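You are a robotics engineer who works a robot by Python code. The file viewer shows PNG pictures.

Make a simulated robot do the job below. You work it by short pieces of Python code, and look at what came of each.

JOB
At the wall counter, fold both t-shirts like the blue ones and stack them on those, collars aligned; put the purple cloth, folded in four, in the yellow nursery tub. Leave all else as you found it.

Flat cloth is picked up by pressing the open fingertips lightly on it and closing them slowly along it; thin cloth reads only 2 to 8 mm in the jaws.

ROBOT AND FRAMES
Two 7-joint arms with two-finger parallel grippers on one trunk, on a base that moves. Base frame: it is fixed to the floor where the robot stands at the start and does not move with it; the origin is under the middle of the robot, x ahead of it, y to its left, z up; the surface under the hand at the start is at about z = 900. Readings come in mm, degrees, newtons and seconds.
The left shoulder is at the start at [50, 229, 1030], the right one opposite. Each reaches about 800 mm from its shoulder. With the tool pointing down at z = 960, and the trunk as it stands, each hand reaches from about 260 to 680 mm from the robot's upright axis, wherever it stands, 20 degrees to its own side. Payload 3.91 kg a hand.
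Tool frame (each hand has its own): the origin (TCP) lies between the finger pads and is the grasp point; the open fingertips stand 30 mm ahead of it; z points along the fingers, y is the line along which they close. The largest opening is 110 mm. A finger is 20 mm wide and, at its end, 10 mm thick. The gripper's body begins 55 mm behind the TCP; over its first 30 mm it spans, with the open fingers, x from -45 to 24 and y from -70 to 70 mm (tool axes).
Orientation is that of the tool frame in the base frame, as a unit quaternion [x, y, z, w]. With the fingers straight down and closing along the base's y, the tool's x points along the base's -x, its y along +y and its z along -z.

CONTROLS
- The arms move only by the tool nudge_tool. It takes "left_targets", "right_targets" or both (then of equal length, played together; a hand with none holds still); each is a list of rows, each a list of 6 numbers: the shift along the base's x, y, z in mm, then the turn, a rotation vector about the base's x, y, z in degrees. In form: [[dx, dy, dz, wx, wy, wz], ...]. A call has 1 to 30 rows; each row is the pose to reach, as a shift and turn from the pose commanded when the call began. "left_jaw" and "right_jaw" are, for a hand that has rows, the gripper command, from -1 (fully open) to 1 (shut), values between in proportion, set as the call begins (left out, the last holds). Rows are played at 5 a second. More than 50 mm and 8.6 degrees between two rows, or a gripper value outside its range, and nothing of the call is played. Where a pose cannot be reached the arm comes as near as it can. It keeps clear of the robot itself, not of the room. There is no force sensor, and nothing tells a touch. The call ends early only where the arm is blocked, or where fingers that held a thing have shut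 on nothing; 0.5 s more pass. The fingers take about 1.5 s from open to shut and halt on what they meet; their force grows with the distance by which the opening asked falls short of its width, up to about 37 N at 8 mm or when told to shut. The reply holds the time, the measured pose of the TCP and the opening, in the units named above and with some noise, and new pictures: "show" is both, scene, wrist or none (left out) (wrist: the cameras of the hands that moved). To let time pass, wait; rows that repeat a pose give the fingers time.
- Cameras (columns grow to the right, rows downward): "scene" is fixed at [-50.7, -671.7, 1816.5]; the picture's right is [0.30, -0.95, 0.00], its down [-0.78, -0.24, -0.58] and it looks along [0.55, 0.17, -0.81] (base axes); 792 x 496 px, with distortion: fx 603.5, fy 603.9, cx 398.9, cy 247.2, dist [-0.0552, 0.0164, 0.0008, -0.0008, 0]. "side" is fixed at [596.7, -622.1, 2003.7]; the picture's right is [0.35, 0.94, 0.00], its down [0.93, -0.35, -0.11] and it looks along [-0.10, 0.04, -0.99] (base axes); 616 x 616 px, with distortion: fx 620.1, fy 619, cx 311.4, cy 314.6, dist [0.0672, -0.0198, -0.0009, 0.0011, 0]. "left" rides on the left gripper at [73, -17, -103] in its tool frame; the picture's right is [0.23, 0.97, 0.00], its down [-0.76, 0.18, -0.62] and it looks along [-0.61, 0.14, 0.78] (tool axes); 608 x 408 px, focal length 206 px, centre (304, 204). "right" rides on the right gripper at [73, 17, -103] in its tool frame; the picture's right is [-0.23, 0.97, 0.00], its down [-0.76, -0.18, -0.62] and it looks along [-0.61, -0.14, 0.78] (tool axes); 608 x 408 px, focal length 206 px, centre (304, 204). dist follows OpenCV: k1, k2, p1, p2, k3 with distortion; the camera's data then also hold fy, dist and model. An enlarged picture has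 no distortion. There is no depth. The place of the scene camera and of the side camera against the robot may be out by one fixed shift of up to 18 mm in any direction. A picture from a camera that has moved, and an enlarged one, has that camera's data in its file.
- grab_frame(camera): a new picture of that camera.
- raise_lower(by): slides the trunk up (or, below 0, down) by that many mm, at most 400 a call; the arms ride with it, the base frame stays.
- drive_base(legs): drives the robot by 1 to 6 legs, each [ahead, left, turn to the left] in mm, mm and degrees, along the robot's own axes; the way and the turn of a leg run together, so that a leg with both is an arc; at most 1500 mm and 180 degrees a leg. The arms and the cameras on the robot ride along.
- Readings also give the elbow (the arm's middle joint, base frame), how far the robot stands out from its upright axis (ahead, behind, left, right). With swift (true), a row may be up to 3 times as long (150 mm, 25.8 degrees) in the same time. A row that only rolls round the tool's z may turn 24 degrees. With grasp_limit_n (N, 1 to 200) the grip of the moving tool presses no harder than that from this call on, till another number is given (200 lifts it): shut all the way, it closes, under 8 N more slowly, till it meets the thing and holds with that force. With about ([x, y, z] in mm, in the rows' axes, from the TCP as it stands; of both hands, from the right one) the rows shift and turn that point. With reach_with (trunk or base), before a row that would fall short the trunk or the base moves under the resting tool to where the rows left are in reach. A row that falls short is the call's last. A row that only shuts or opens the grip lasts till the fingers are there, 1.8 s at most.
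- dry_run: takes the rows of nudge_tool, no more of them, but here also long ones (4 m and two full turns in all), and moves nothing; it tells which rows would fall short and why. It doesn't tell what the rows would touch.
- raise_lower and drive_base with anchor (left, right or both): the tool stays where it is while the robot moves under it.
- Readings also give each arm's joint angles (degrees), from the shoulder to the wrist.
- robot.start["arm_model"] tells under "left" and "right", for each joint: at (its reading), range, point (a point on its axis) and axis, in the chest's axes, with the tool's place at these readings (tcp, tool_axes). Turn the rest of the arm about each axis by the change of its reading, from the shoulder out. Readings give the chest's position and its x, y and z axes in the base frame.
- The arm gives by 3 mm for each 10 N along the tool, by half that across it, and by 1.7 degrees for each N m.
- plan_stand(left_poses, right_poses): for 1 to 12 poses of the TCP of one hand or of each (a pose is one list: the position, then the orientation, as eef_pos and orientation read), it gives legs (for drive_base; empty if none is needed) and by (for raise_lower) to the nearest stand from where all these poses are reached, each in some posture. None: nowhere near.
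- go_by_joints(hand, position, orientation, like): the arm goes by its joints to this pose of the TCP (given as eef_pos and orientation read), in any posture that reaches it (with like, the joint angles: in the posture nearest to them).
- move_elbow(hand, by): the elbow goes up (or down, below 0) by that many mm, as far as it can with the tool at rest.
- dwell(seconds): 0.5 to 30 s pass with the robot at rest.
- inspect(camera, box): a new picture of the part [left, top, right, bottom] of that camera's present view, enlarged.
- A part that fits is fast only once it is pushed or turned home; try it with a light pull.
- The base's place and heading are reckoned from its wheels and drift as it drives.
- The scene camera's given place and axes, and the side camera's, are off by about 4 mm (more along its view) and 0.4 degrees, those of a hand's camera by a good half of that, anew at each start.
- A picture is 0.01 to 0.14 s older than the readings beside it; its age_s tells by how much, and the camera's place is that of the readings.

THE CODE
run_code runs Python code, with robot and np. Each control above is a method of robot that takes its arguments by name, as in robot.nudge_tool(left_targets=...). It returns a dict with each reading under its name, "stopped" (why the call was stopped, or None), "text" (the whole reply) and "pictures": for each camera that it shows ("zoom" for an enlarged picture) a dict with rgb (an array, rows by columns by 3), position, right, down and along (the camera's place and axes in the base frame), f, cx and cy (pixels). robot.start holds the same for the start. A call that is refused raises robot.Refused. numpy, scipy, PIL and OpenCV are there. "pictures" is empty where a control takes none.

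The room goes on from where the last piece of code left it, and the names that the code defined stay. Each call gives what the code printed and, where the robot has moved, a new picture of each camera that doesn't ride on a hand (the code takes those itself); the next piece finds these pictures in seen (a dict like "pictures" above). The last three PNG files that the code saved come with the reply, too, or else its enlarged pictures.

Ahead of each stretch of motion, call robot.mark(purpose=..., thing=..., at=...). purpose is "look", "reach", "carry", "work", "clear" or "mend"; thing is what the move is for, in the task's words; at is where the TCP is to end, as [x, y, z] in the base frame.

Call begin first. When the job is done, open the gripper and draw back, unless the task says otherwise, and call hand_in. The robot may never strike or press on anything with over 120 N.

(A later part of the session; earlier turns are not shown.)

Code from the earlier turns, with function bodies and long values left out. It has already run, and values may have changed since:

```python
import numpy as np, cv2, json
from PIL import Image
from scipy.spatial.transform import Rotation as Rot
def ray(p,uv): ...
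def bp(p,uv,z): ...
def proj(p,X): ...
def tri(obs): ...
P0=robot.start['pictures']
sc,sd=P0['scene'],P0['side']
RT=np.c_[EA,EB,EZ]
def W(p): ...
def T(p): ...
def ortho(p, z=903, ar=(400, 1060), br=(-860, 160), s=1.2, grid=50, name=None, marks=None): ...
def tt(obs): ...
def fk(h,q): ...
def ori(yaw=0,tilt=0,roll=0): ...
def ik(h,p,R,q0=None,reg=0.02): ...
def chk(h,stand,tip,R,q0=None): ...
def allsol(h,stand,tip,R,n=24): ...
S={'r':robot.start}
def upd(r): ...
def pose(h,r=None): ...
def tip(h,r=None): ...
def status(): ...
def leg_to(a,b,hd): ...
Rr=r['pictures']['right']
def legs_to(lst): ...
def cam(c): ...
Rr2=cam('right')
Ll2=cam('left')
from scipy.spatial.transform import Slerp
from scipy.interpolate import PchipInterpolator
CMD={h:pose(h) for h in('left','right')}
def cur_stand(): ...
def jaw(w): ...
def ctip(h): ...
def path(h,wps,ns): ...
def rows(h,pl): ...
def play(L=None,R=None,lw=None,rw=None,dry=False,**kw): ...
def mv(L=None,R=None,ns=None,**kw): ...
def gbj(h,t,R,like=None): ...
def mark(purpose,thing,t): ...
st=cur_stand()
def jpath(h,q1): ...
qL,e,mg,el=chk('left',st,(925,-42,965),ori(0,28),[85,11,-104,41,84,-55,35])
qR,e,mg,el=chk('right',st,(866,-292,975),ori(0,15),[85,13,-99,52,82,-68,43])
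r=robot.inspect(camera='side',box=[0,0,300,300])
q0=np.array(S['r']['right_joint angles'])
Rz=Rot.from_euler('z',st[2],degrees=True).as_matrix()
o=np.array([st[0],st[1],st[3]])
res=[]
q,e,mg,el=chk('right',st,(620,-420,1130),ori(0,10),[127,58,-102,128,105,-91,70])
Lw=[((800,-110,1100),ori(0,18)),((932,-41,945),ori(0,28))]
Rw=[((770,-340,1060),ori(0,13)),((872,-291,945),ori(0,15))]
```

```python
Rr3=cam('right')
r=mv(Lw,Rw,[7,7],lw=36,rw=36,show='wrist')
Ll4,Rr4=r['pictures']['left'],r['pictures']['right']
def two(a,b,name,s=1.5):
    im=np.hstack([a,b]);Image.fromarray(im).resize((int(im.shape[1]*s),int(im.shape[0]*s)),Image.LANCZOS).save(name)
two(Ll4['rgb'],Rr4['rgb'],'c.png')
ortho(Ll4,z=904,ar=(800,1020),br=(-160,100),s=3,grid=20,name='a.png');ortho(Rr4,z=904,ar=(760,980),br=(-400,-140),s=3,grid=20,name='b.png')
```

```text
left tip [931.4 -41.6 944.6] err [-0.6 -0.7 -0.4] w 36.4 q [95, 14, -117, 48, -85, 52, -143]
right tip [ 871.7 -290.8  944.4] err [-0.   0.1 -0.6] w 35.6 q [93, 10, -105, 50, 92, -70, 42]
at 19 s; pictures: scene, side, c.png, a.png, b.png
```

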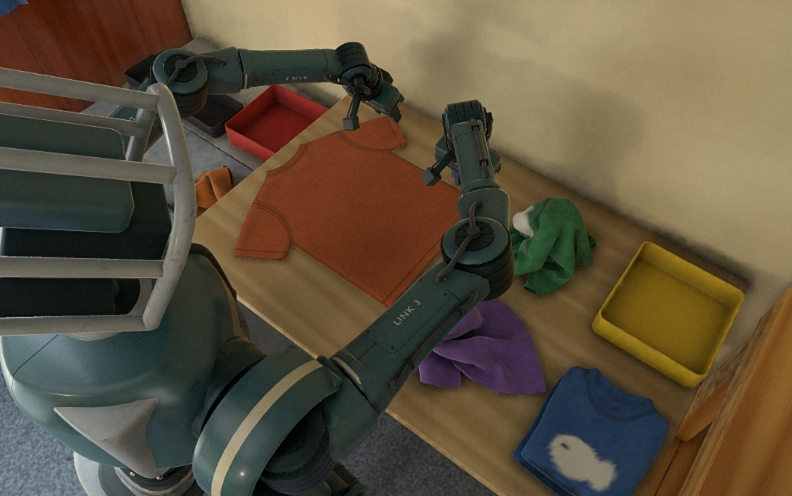

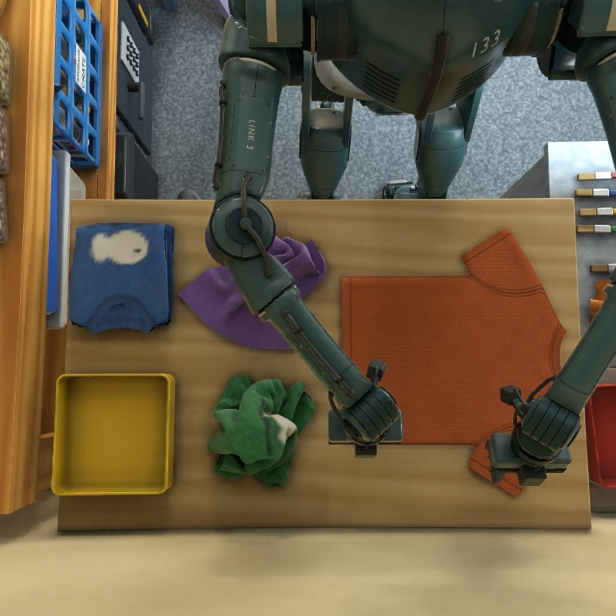

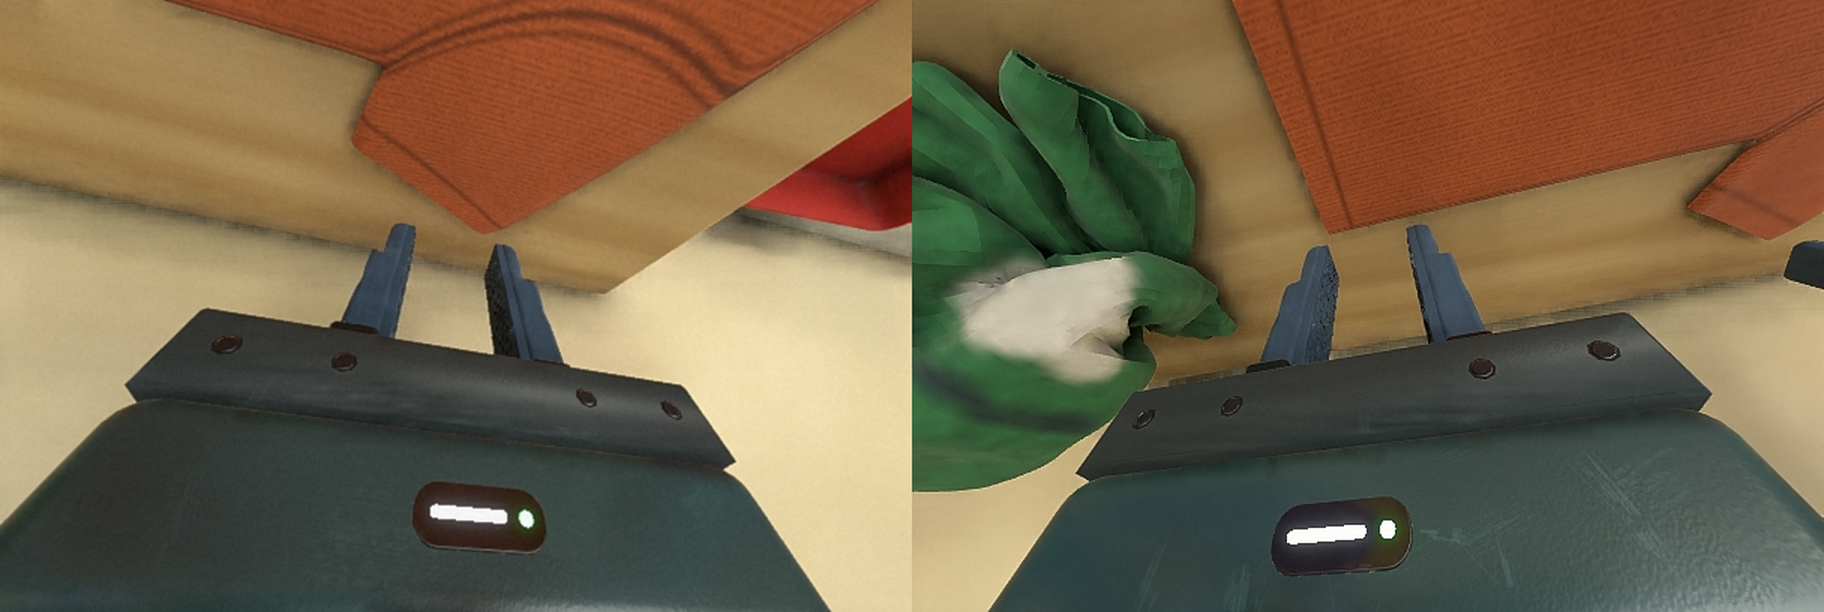

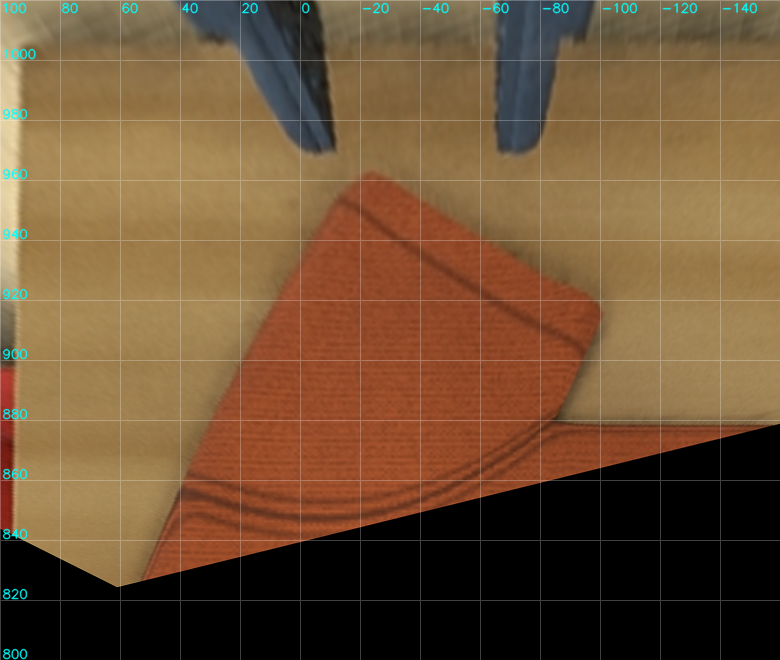

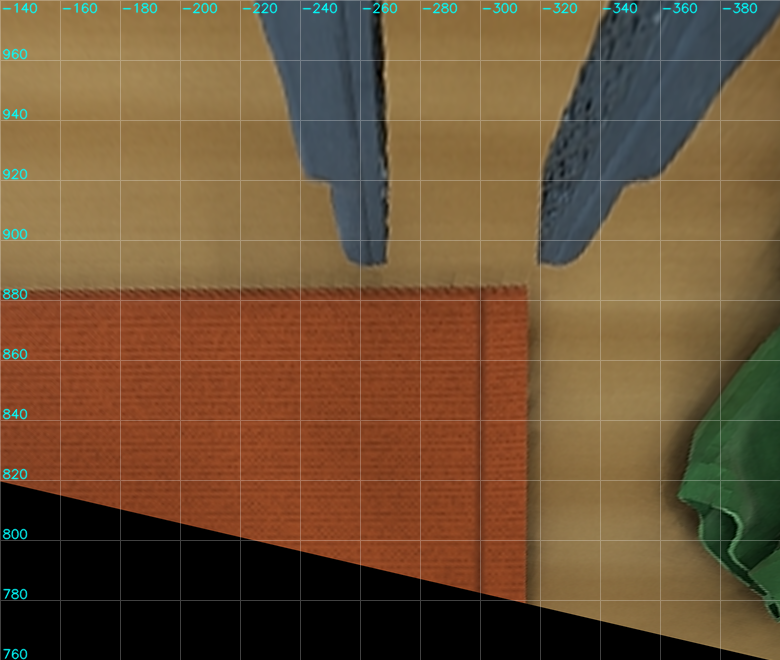

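```python
from scipy.optimize import minimize
from scipy.ndimage import map_coordinates,gaussian_filter
def feat(rgb):
    x=rgb.astype(float)+5;return np.log(x[...,0]/x[...,1])
def samp(p,F,pts):
    uv=proj(p,pts@RT.T);return map_coordinates(F,[np.nan_to_num(uv[:,1],nan=-9),np.nan_to_num(uv[:,0],nan=-9)],order=1,cval=np.nan)
def align(p,ref,ar,br,zref=904,sig=2,fixz=False,f=feat):
    A,B=np.meshgrid(np.arange(*ar,1.5),np.arange(*br,1.5));pts=np.c_[A.ravel(),B.ravel(),np.full(A.size,zref)]
    G=samp(ref,f(ref['rgb']),pts);F=gaussian_filter(f(p['rgb']),sig)
    def c(x):
        v=samp(p,F,pts+np.r_[x[:2],0 if fixz else x[2]]);m=np.isfinite(v)&np.isfinite(G);return -np.corrcoef(v[m],G[m])[0,1]
    s=minimize(c,[0,0,0],method='Nelder-Mead',options=dict(initial_simplex=[[0,0,0],[4,0,0],[0,4,0],[0,0,4]]))
    return s.x.round(1),round(-s.fun,3)
print('left near',align(Ll4,sd,(850,968),(-200,80)))
print('right near',align(Rr4,sd,(760,890),(-335,-40)))
print('right near2',align(Rr4,sd,(800,890),(-335,-200),fixz=True))
print('left far',align(Ll2,sd,(480,750),(-335,90),sig=.7))
print('right3',align(Rr3,sd,(560,720),(-335,0),sig=.7))
for n,p in(('Ll4',Ll4),('Rr4',Rr4)):
    h='left' if n[0]=='L' else 'right';pp,R=pose(h)
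    print(n,[proj(p,W(pp+R@np.array([10,s*18,30]))).round(1) for s in(-1,1)])
```

```text
left near (array([-3.8,  8.4, -2. ]), np.float64(0.995))
right near (array([-0.1,  7.6, -0.2]), np.float64(0.979))
right near2 (array([ 0.1,  7.7, -2. ]), np.float64(0.989))
left far (array([-8.4,  6.9,  1.4]), np.float64(0.997))
right3 (array([-1.4,  7. ,  3.6]), np.float64(0.978))
Ll4 [array([282.6, 152. ]), array([332.3, 162.7])]
Rr4 [array([275.2, 164.5]), array([324.7, 153.9])]
at 19 s; pictures: none, as the robot has not moved
```

```python
OFF={'left':np.array([-4,8,0.]),'right':np.array([0,7.5,0.])}
Lw=[((944,-34,914),None),((944,-34,904),None)];Rw=[((876,-287,913),None),((876,-287,903),None)]
mv(Lw,Rw,[3,3],dry=True)
r=mv(Lw,Rw,[3,3],show='wrist')
def wr(r,name='c.png',box=(154,40,454,260),s=3):
    ims=[r['pictures'][h]['rgb'][box[1]:box[3],box[0]:box[2]] for h in('left','right') if h in r['pictures']]
    im=np.hstack(ims);Image.fromarray(im).resize((int(im.shape[1]*s),int(im.shape[0]*s)),Image.LANCZOS).save(name)
wr(r)
```

```text
dry: every row is in reach
left tip [943.6 -34.4 904.4] err [-0.3 -0.4  0.4] w 36.4 q [89, 10, -116, 38, -84, 49, -149]
right tip [ 876.3 -286.8  905.9] err [0.4 0.2 2.9] w 35.6 q [90, 7, -108, 46, 92, -66, 41]
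at 21 s; pictures: scene, side, c.png
```

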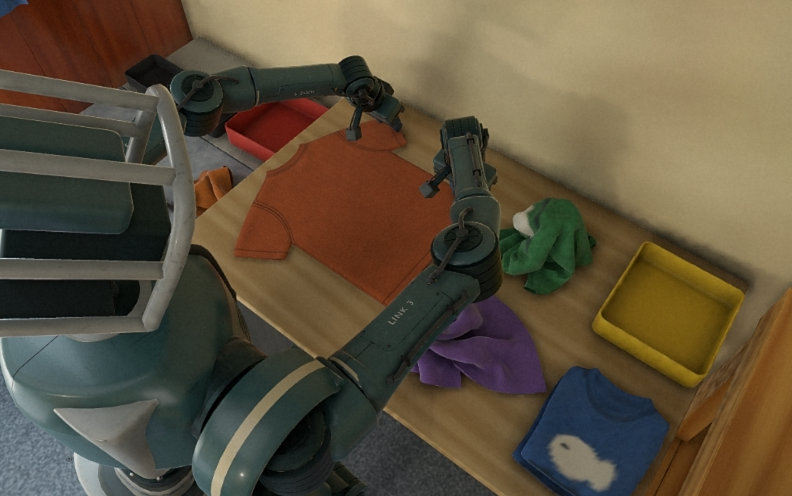

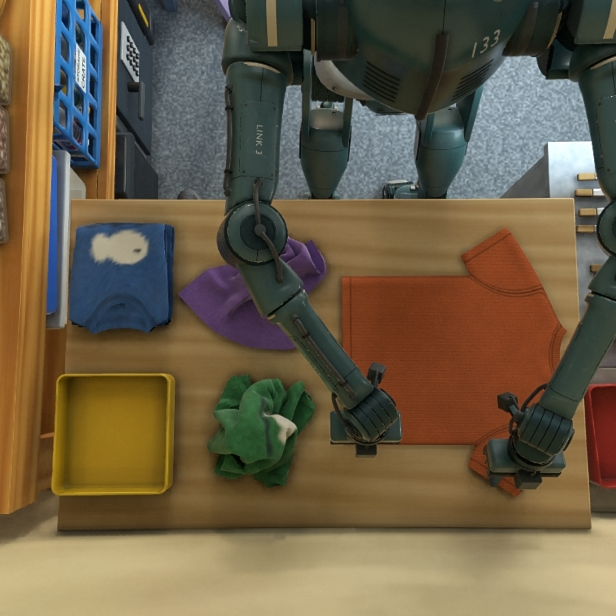

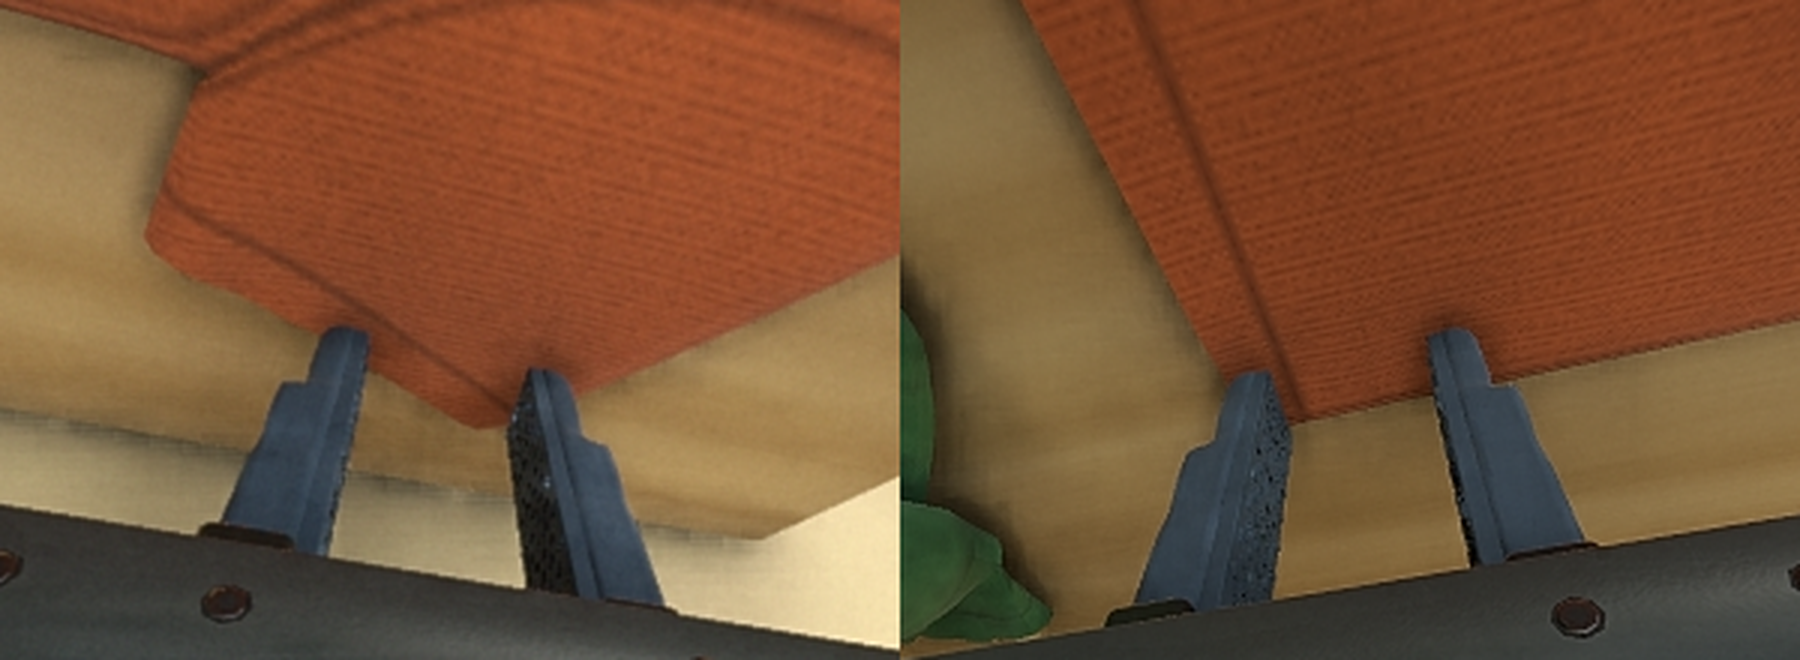

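```python
Lw=[((944,-34,902.5),None),((944,-34,902.5),None)];Rw=[((876,-286,903.5),None),((876,-282,903.5),None)]
r=mv(Lw,Rw,[1,6],lw=0,rw=0,grasp_limit_n=35,show='wrist');wr(r)
```

```text
left tip [944.1 -34.5 903.2] err [ 0.2 -0.4  0.7] w 2.8 q [89, 10, -115, 37, -84, 49, -150]
right tip [ 876.6 -282.2  906.1] err [ 0.4 -0.1  2.5] w 3.2 q [90, 7, -108, 45, 92, -66, 42]
at 23 s; pictures: scene, side, c.png
```

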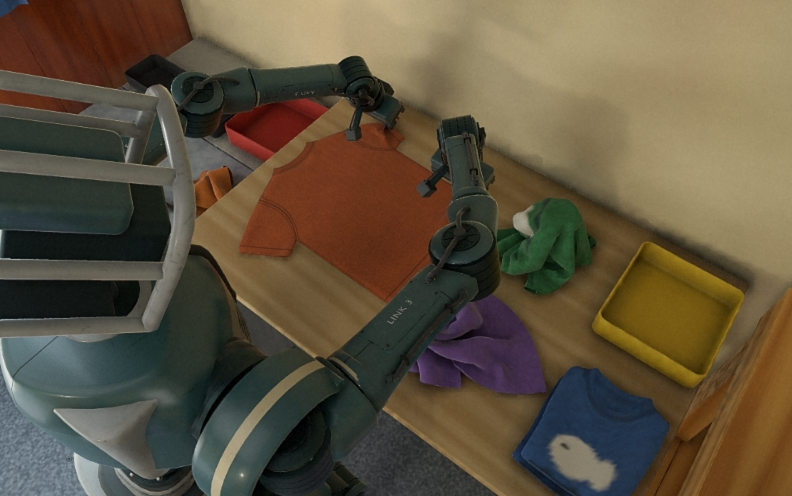

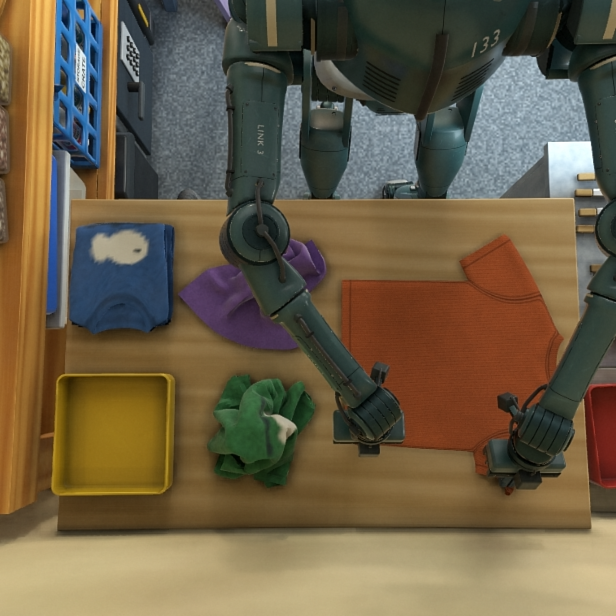

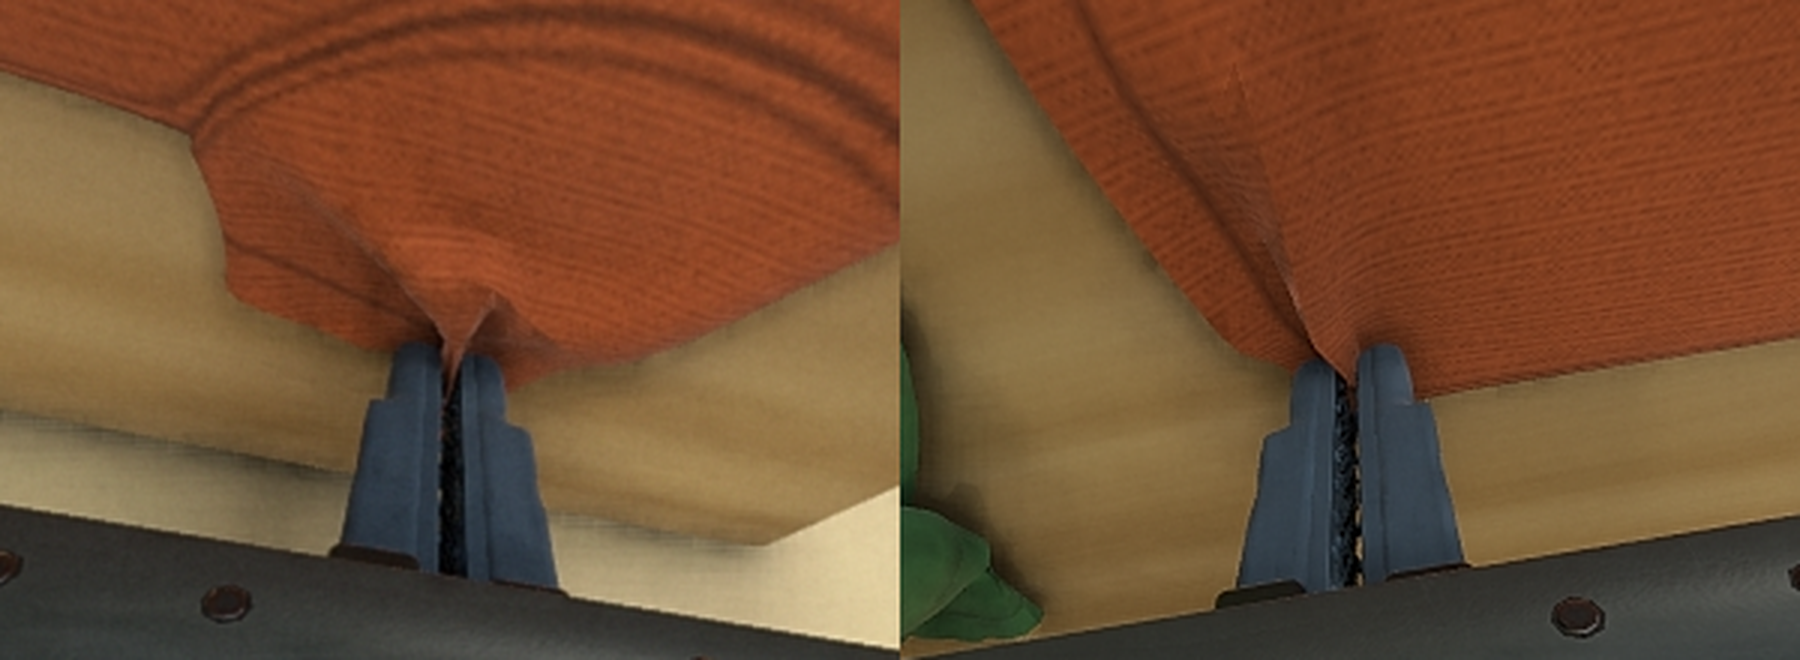

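```python
def zoomcam(c,ar,br,z=904):
    p=P0[c];uv=proj(p,np.array([W([a,b,z]) for a in ar for b in br]));H,Wd=p['rgb'].shape[:2]
    box=[max(0,int(uv[:,0].min())-3),max(0,int(uv[:,1].min())-3),min(Wd,int(uv[:,0].max())+3),min(H,int(uv[:,1].max())+3)]
    return robot.inspect(camera=c,box=box)['pictures']['zoom']
def top(ar=(460,1000),br=(-400,120),z=904,s=None,name='a.png',grid=20,c='side',marks=None):
    p=zoomcam(c,ar,br,z);s=s or min(1100/(ar[1]-ar[0]),1300/(br[1]-br[0]));ortho(p,z=z,ar=ar,br=br,s=s,grid=grid,name=name,marks=marks);return p
top();
```

```text
at 23 s; pictures: a.png
```

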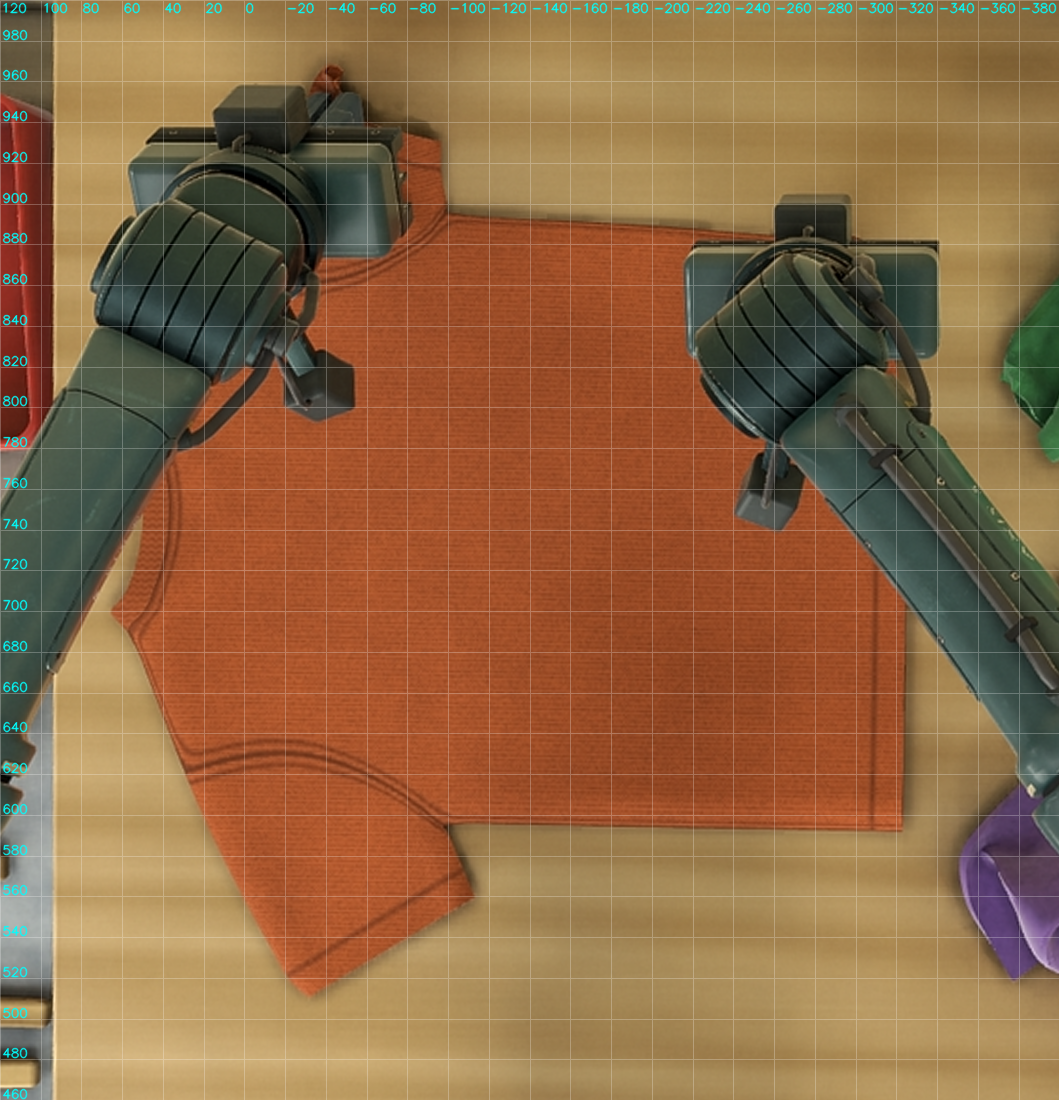

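```python
def arc(h,end,H,R1,n,zpow=1.0):
    p0=ctip(h);R0_=CMD[h][1];end=np.array(end,float);sl=Slerp([0,1],Rot.from_matrix(np.array([R0_,R1])));out=[]
    for i in range(1,n+1):
        s=i/n;th=np.pi*s;u=(1-np.cos(th))/2
        p=p0+(end-p0)*u;p[2]+=H*np.sin(th)**zpow
        R=sl(s).as_matrix();out.append((p-30*R[:,2],R))
    return out
mark('work','orange t-shirt',(720,-36,922))
Lp=arc('left',(720,-36,925),88,ori(0,55),16);Rp=arc('right',(790,-282,923),34,ori(0,55),16)
play(Lp,Rp,dry=True)
r=play(Lp,Rp,grasp_limit_n=200,show='wrist');wr(r,box=(104,0,504,260),s=2.3)
top();
```

```text
dry: every row is in reach
left tip [720.6 -36.7 925.3] err [ 0.7 -0.8  0.4] w 2.8 q [112, 27, -147, 125, -164, 65, -47]
right tip [ 789.7 -281.7  923.3] err [-0.2  0.2  0.3] w 3.2 q [95, 23, -123, 106, 25, -68, 113]
at 28 s; pictures: scene, side, c.png, a.png
```

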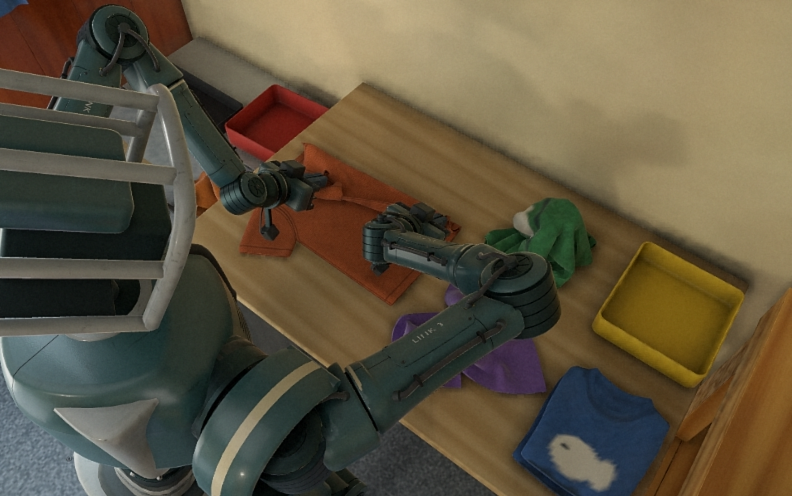

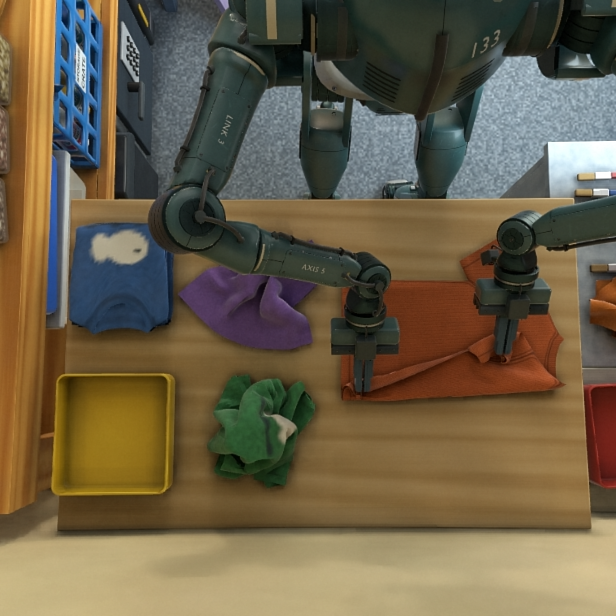

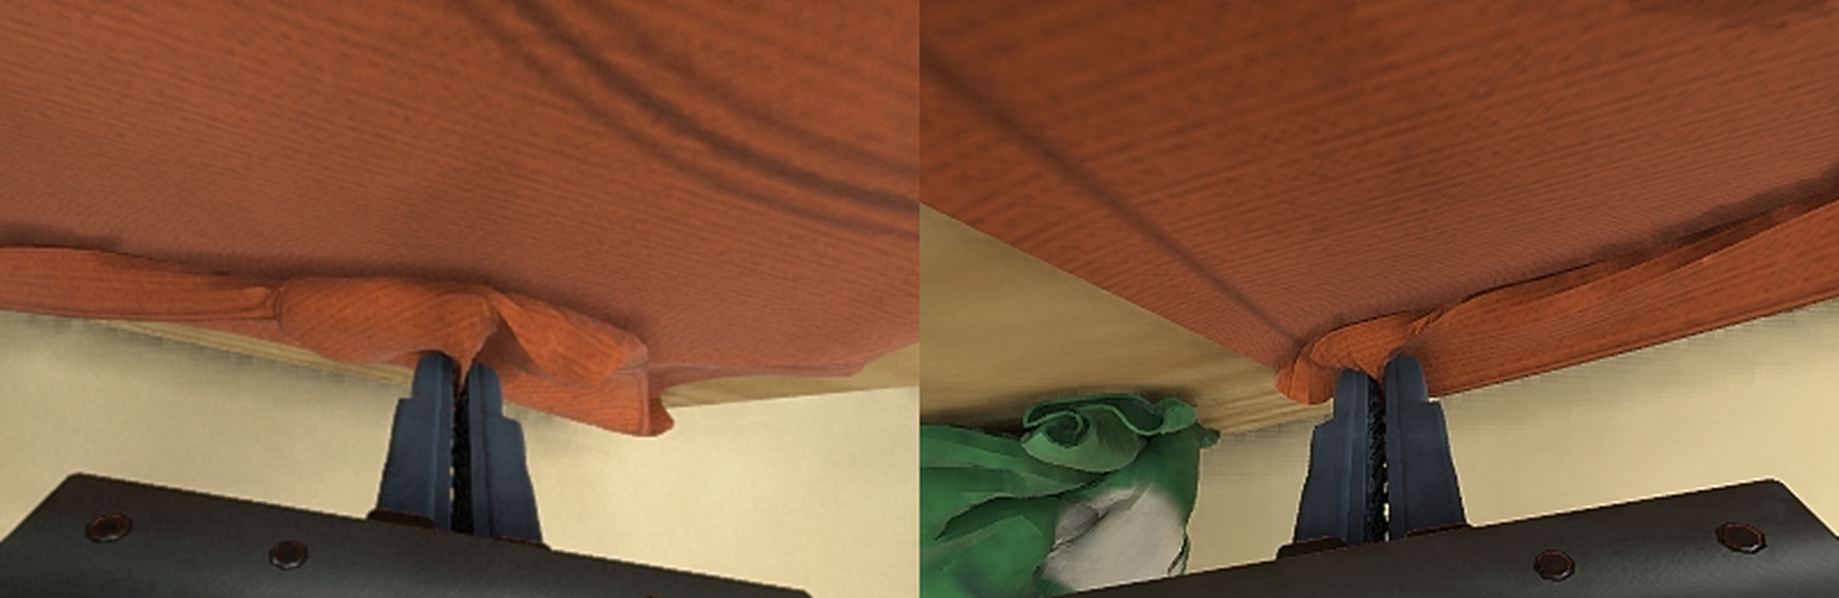

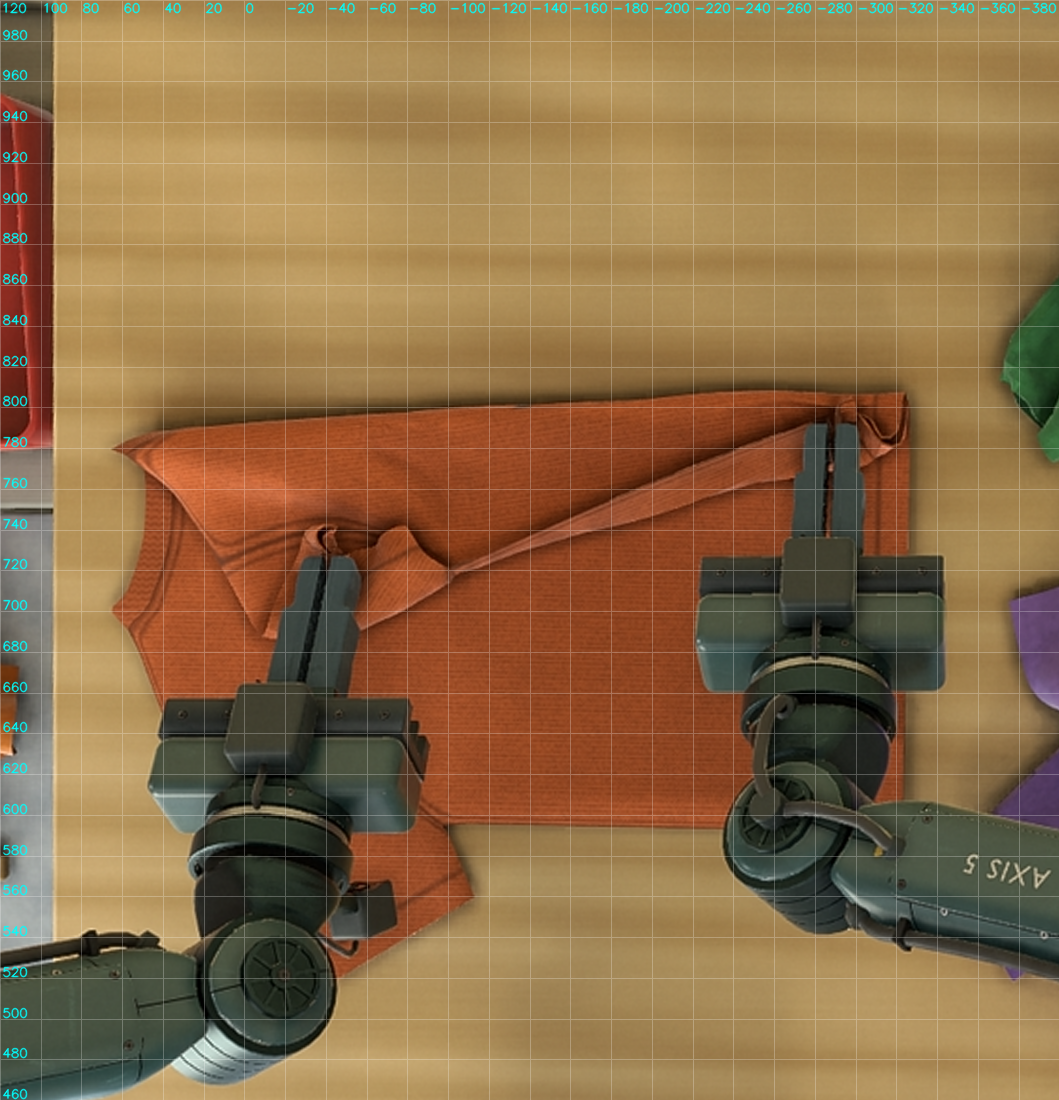

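```python
mark('mend','orange t-shirt',(785,-36,975))
Lw=[((765,-36,985),ori(0,60)),((825,-36,1003),ori(0,65)),((788,-36,975),ori(0,68))]
Rw=[((803,-282,942),ori(0,58)),((822,-282,948),ori(0,60)),((800,-282,934),ori(0,60))]
mv(Lw,Rw,[4,4,4],dry=True)
r=mv(Lw,Rw,[4,4,4],show='wrist');wr(r,box=(104,0,504,260),s=2.3)
top();
```

```text
dry: left hand would fall short: row 10, 11, 12 (row 10: joint 3, 5 at its end (1 is at the shoulder); short by 9.0 mm and 1.0 degrees; another posture of the arm reaches the last pose; with reach_with the robot looks for a place from which the rows are in reach)
left tip [ 822.5  -37.2 1000.4] err [35.  -1.4 26.7] w 2.8 q [118, 23, -146, 110, -164, 56, -47]
right tip [ 817.  -282.3  944.1] err [17.1 -0.4 10.2] w 3.2 q [96, 22, -123, 102, 21, -66, 114]
chest axes: [[0.9428, -0.3333, 0.0], [0.3333, 0.9428, 0.0], [0.0, 0.0, 1.0]] | ['left hand out of reach, approached as far as the arm can: row 10 (row 10: joint 3, 5 at its end (1 is at the shoulder); short by 9.0 mm and 1.0 degrees)']
at 32 s; pictures: scene, side, c.png, a.png
```

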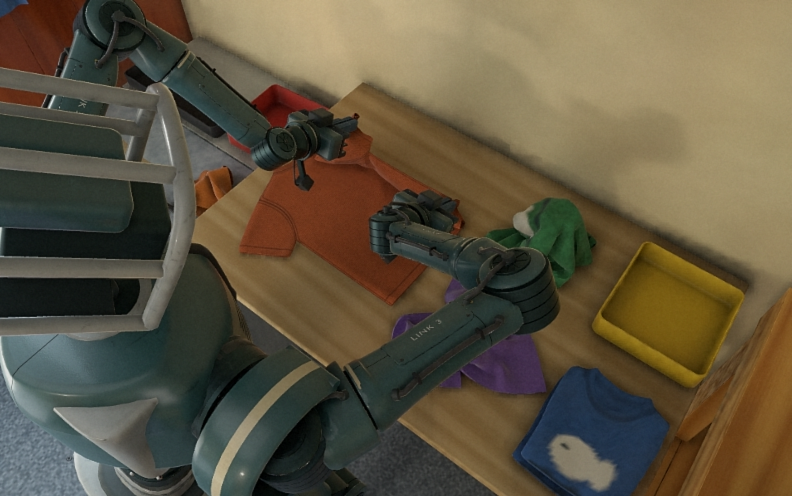

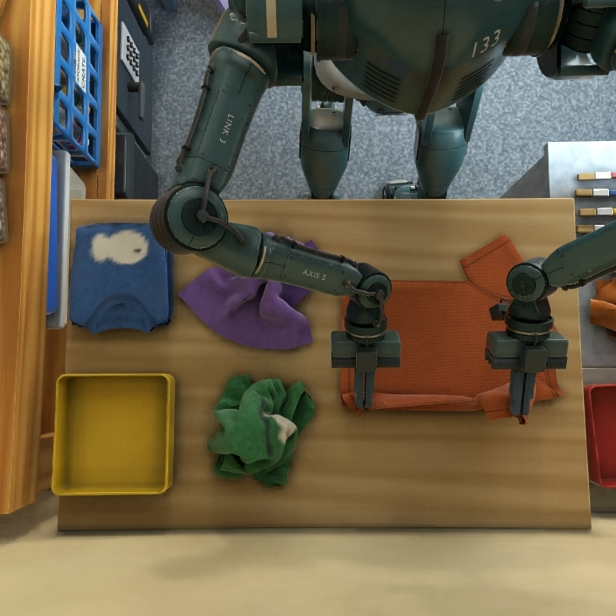

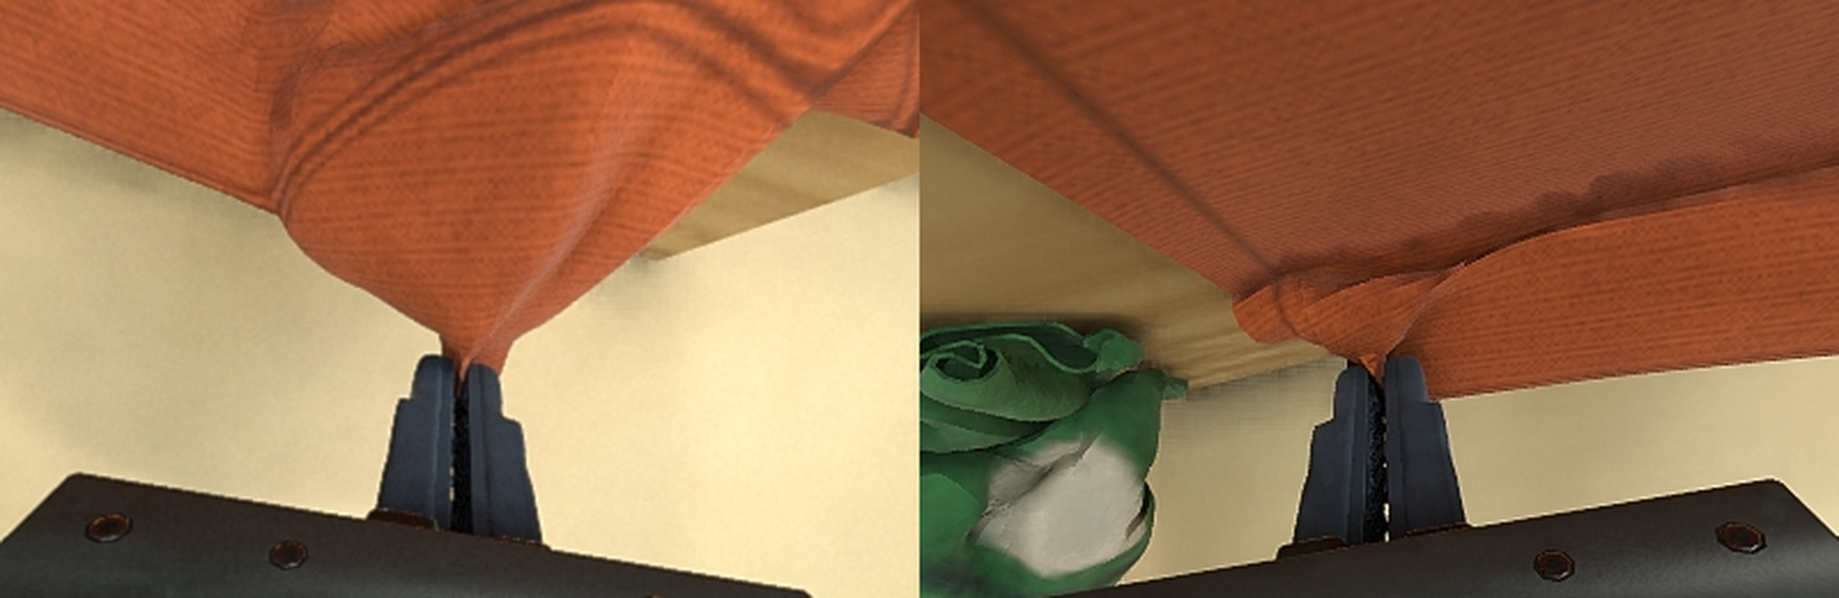

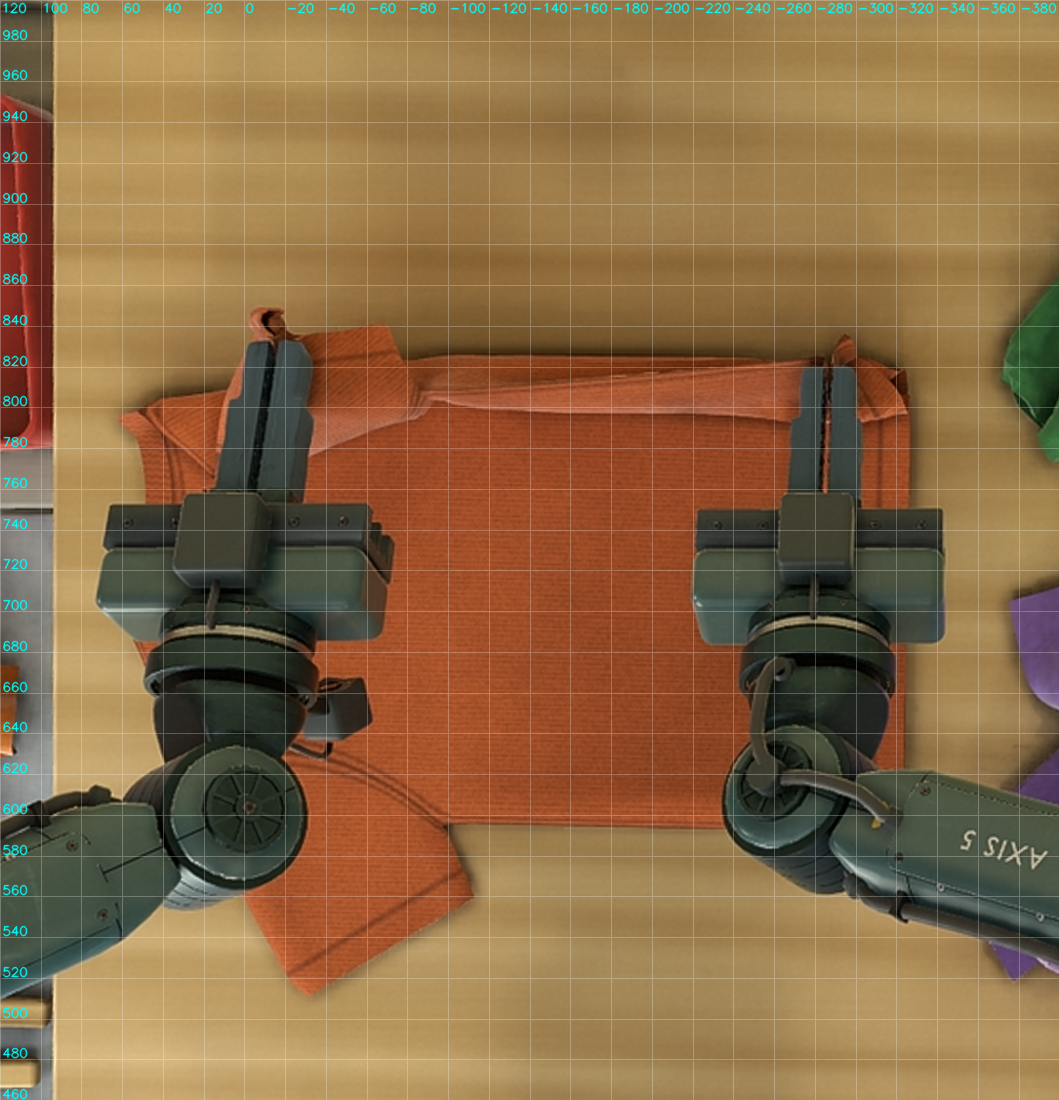

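```python
def ok(L=None,R=None):
    a={}
    if L is not None:a['left_targets']=rows('left',L)
    if R is not None:a['right_targets']=rows('right',R)
    t=robot.dry_run(**a)['text']
    if 'every row is in reach' in t: return True
    print('DRY:',t);return False
def go(L=None,R=None,**kw):
    if ok(L,R): return play(L,R,**kw)
    raise RuntimeError('not reachable')
def gm(L=None,R=None,ns=None,**kw):
    return go(path('left',L,ns) if L is not None else None,path('right',R,ns) if R is not None else None,**kw)
Lw=[((900,-36,998),ori(0,52)),((848,-36,1000),ori(0,55)),((802,-36,966),ori(0,57))]
Rw=[((842,-282,944),ori(0,56)),((824,-282,945),ori(0,58)),((808,-282,936),ori(0,60))]
r=gm(Lw,Rw,[5,4,4],show='wrist');wr(r,box=(104,0,504,260),s=2.3)
top();
```

```text
left tip [801.4 -35.9 966.2] err [-0.5  0.2  0.3] w 2.8 q [103, 37, -127, 111, -158, 58, -72]
right tip [ 807.8 -281.6  935.6] err [-0.2  0.5 -0.5] w 3.2 q [95, 21, -124, 103, 20, -69, 116]
at 36 s; pictures: scene, side, c.png, a.png
```

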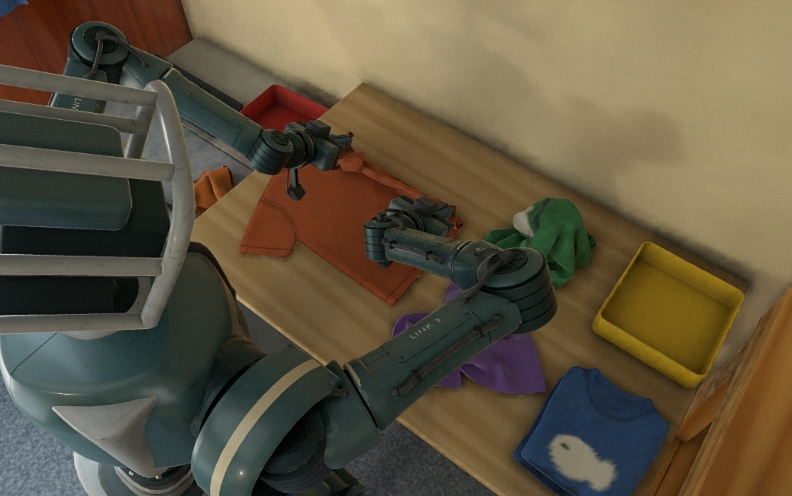

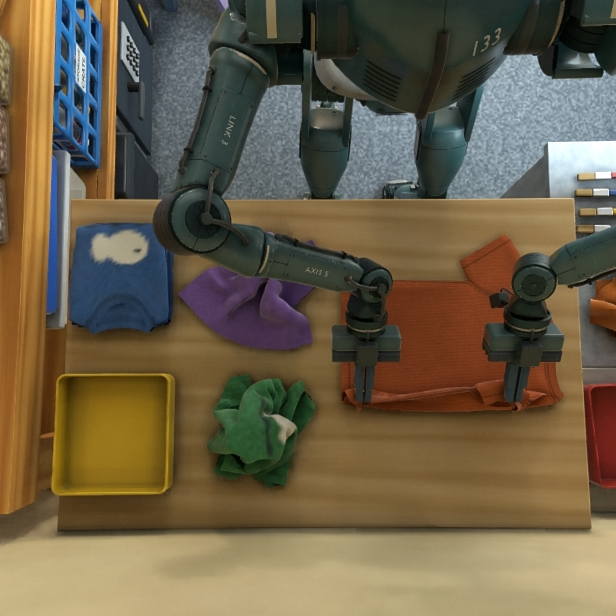

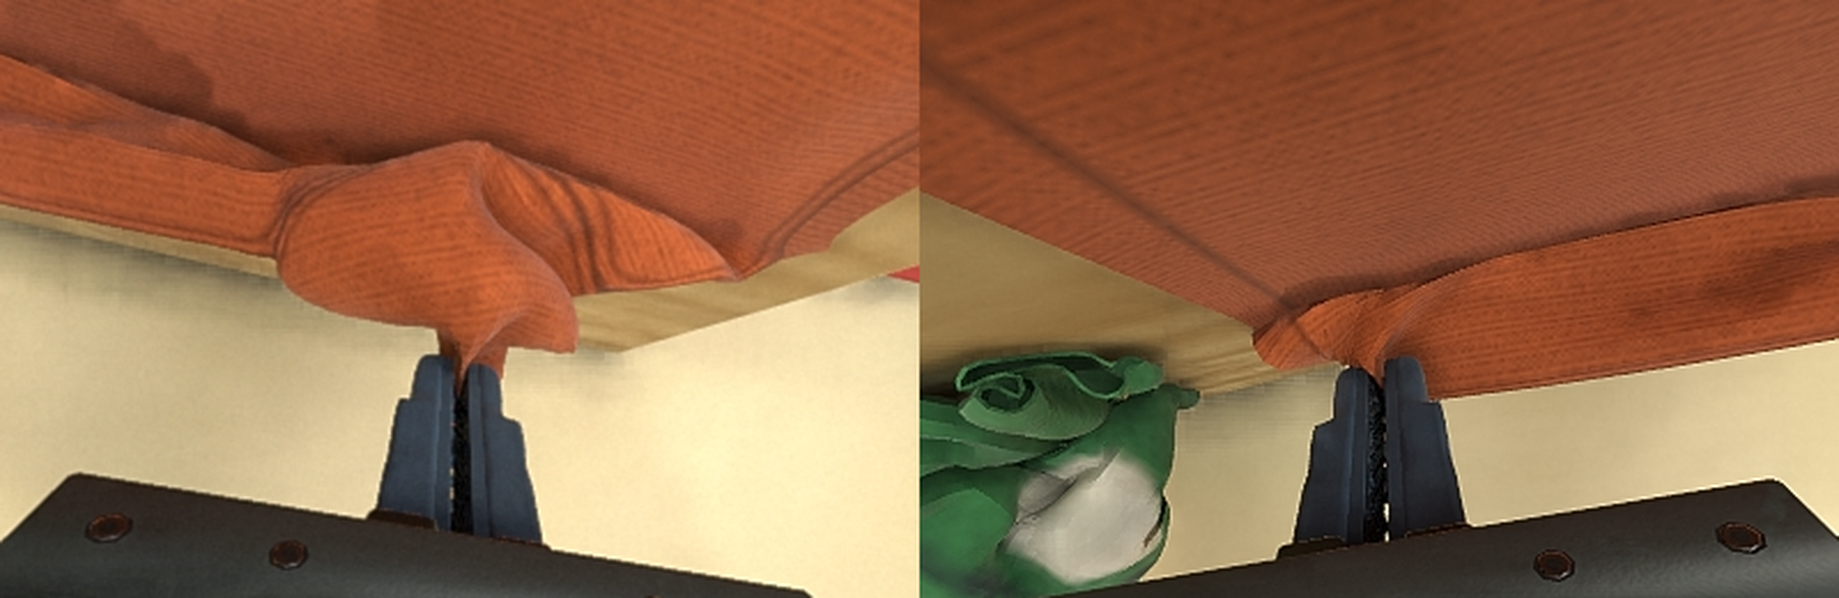

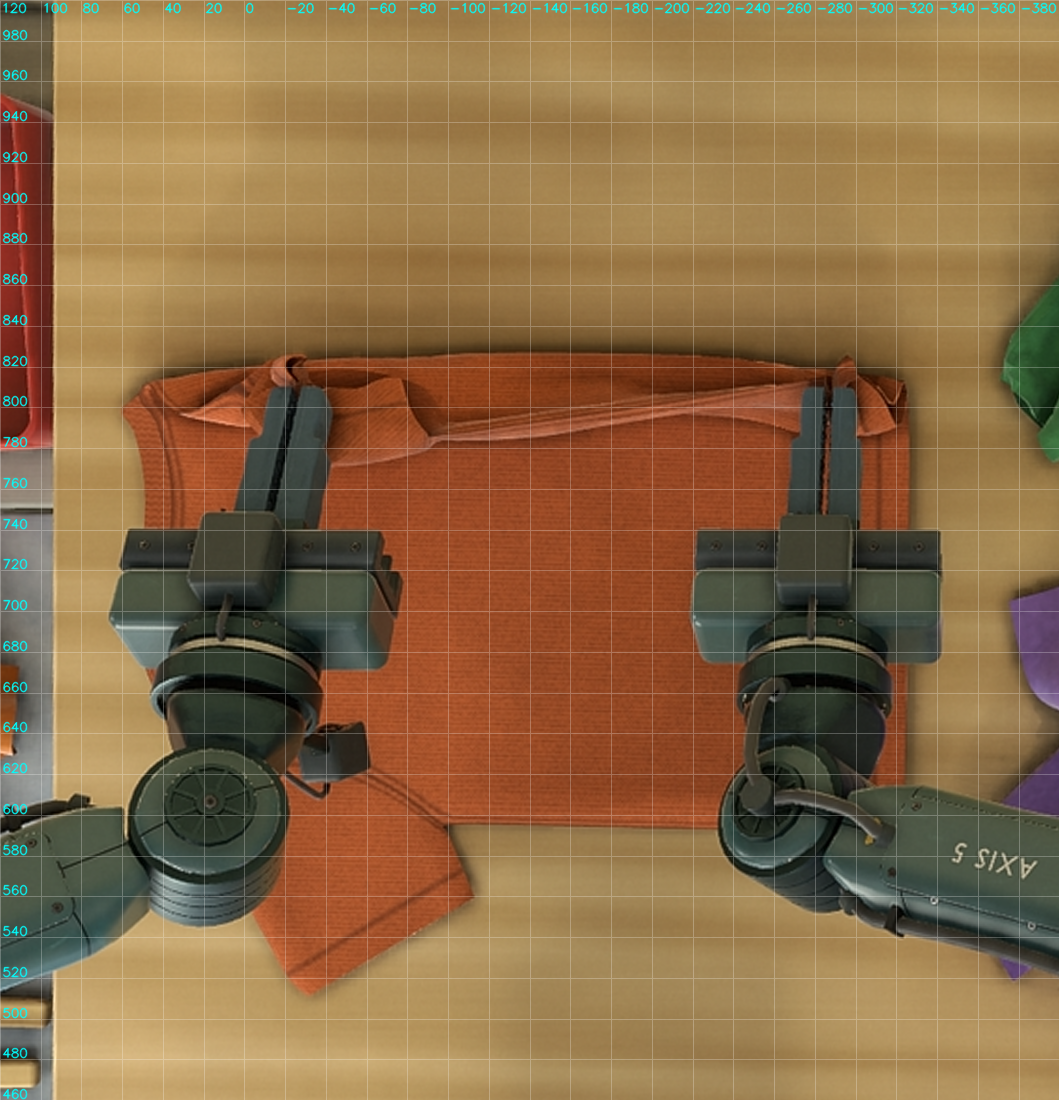

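```python
mark('clear','orange t-shirt',(640,-36,1010))
def rowsl(lst): return [(np.array(t,float)-30*R[:,2],R) for t,R in lst]
Lp=rowsl([((735,-36,972),ori(0,50)),((675,-36,982),ori(0,38)),((640,-36,1005),ori(0,26))])
Rp=rowsl([((775,-282,940),ori(0,57)),((735,-282,952),ori(0,48)),((700,-282,985),ori(0,36))])
r=go(Lp,Rp,lw=14,rw=14,swift=True,show='wrist');wr(r,box=(104,0,504,260),s=2.3)
top();
```

```text
left tip [ 639.6  -35.4 1005.3] err [-0.5  0.7  0.2] w 13.8 q [120, 46, -120, 131, -107, 68, -93]
right tip [ 699.9 -281.4  984.3] err [-0.3  0.8 -0.9] w 14.0 q [108, 28, -115, 120, 58, -72, 102]
at 37 s; pictures: scene, side, c.png, a.png
```

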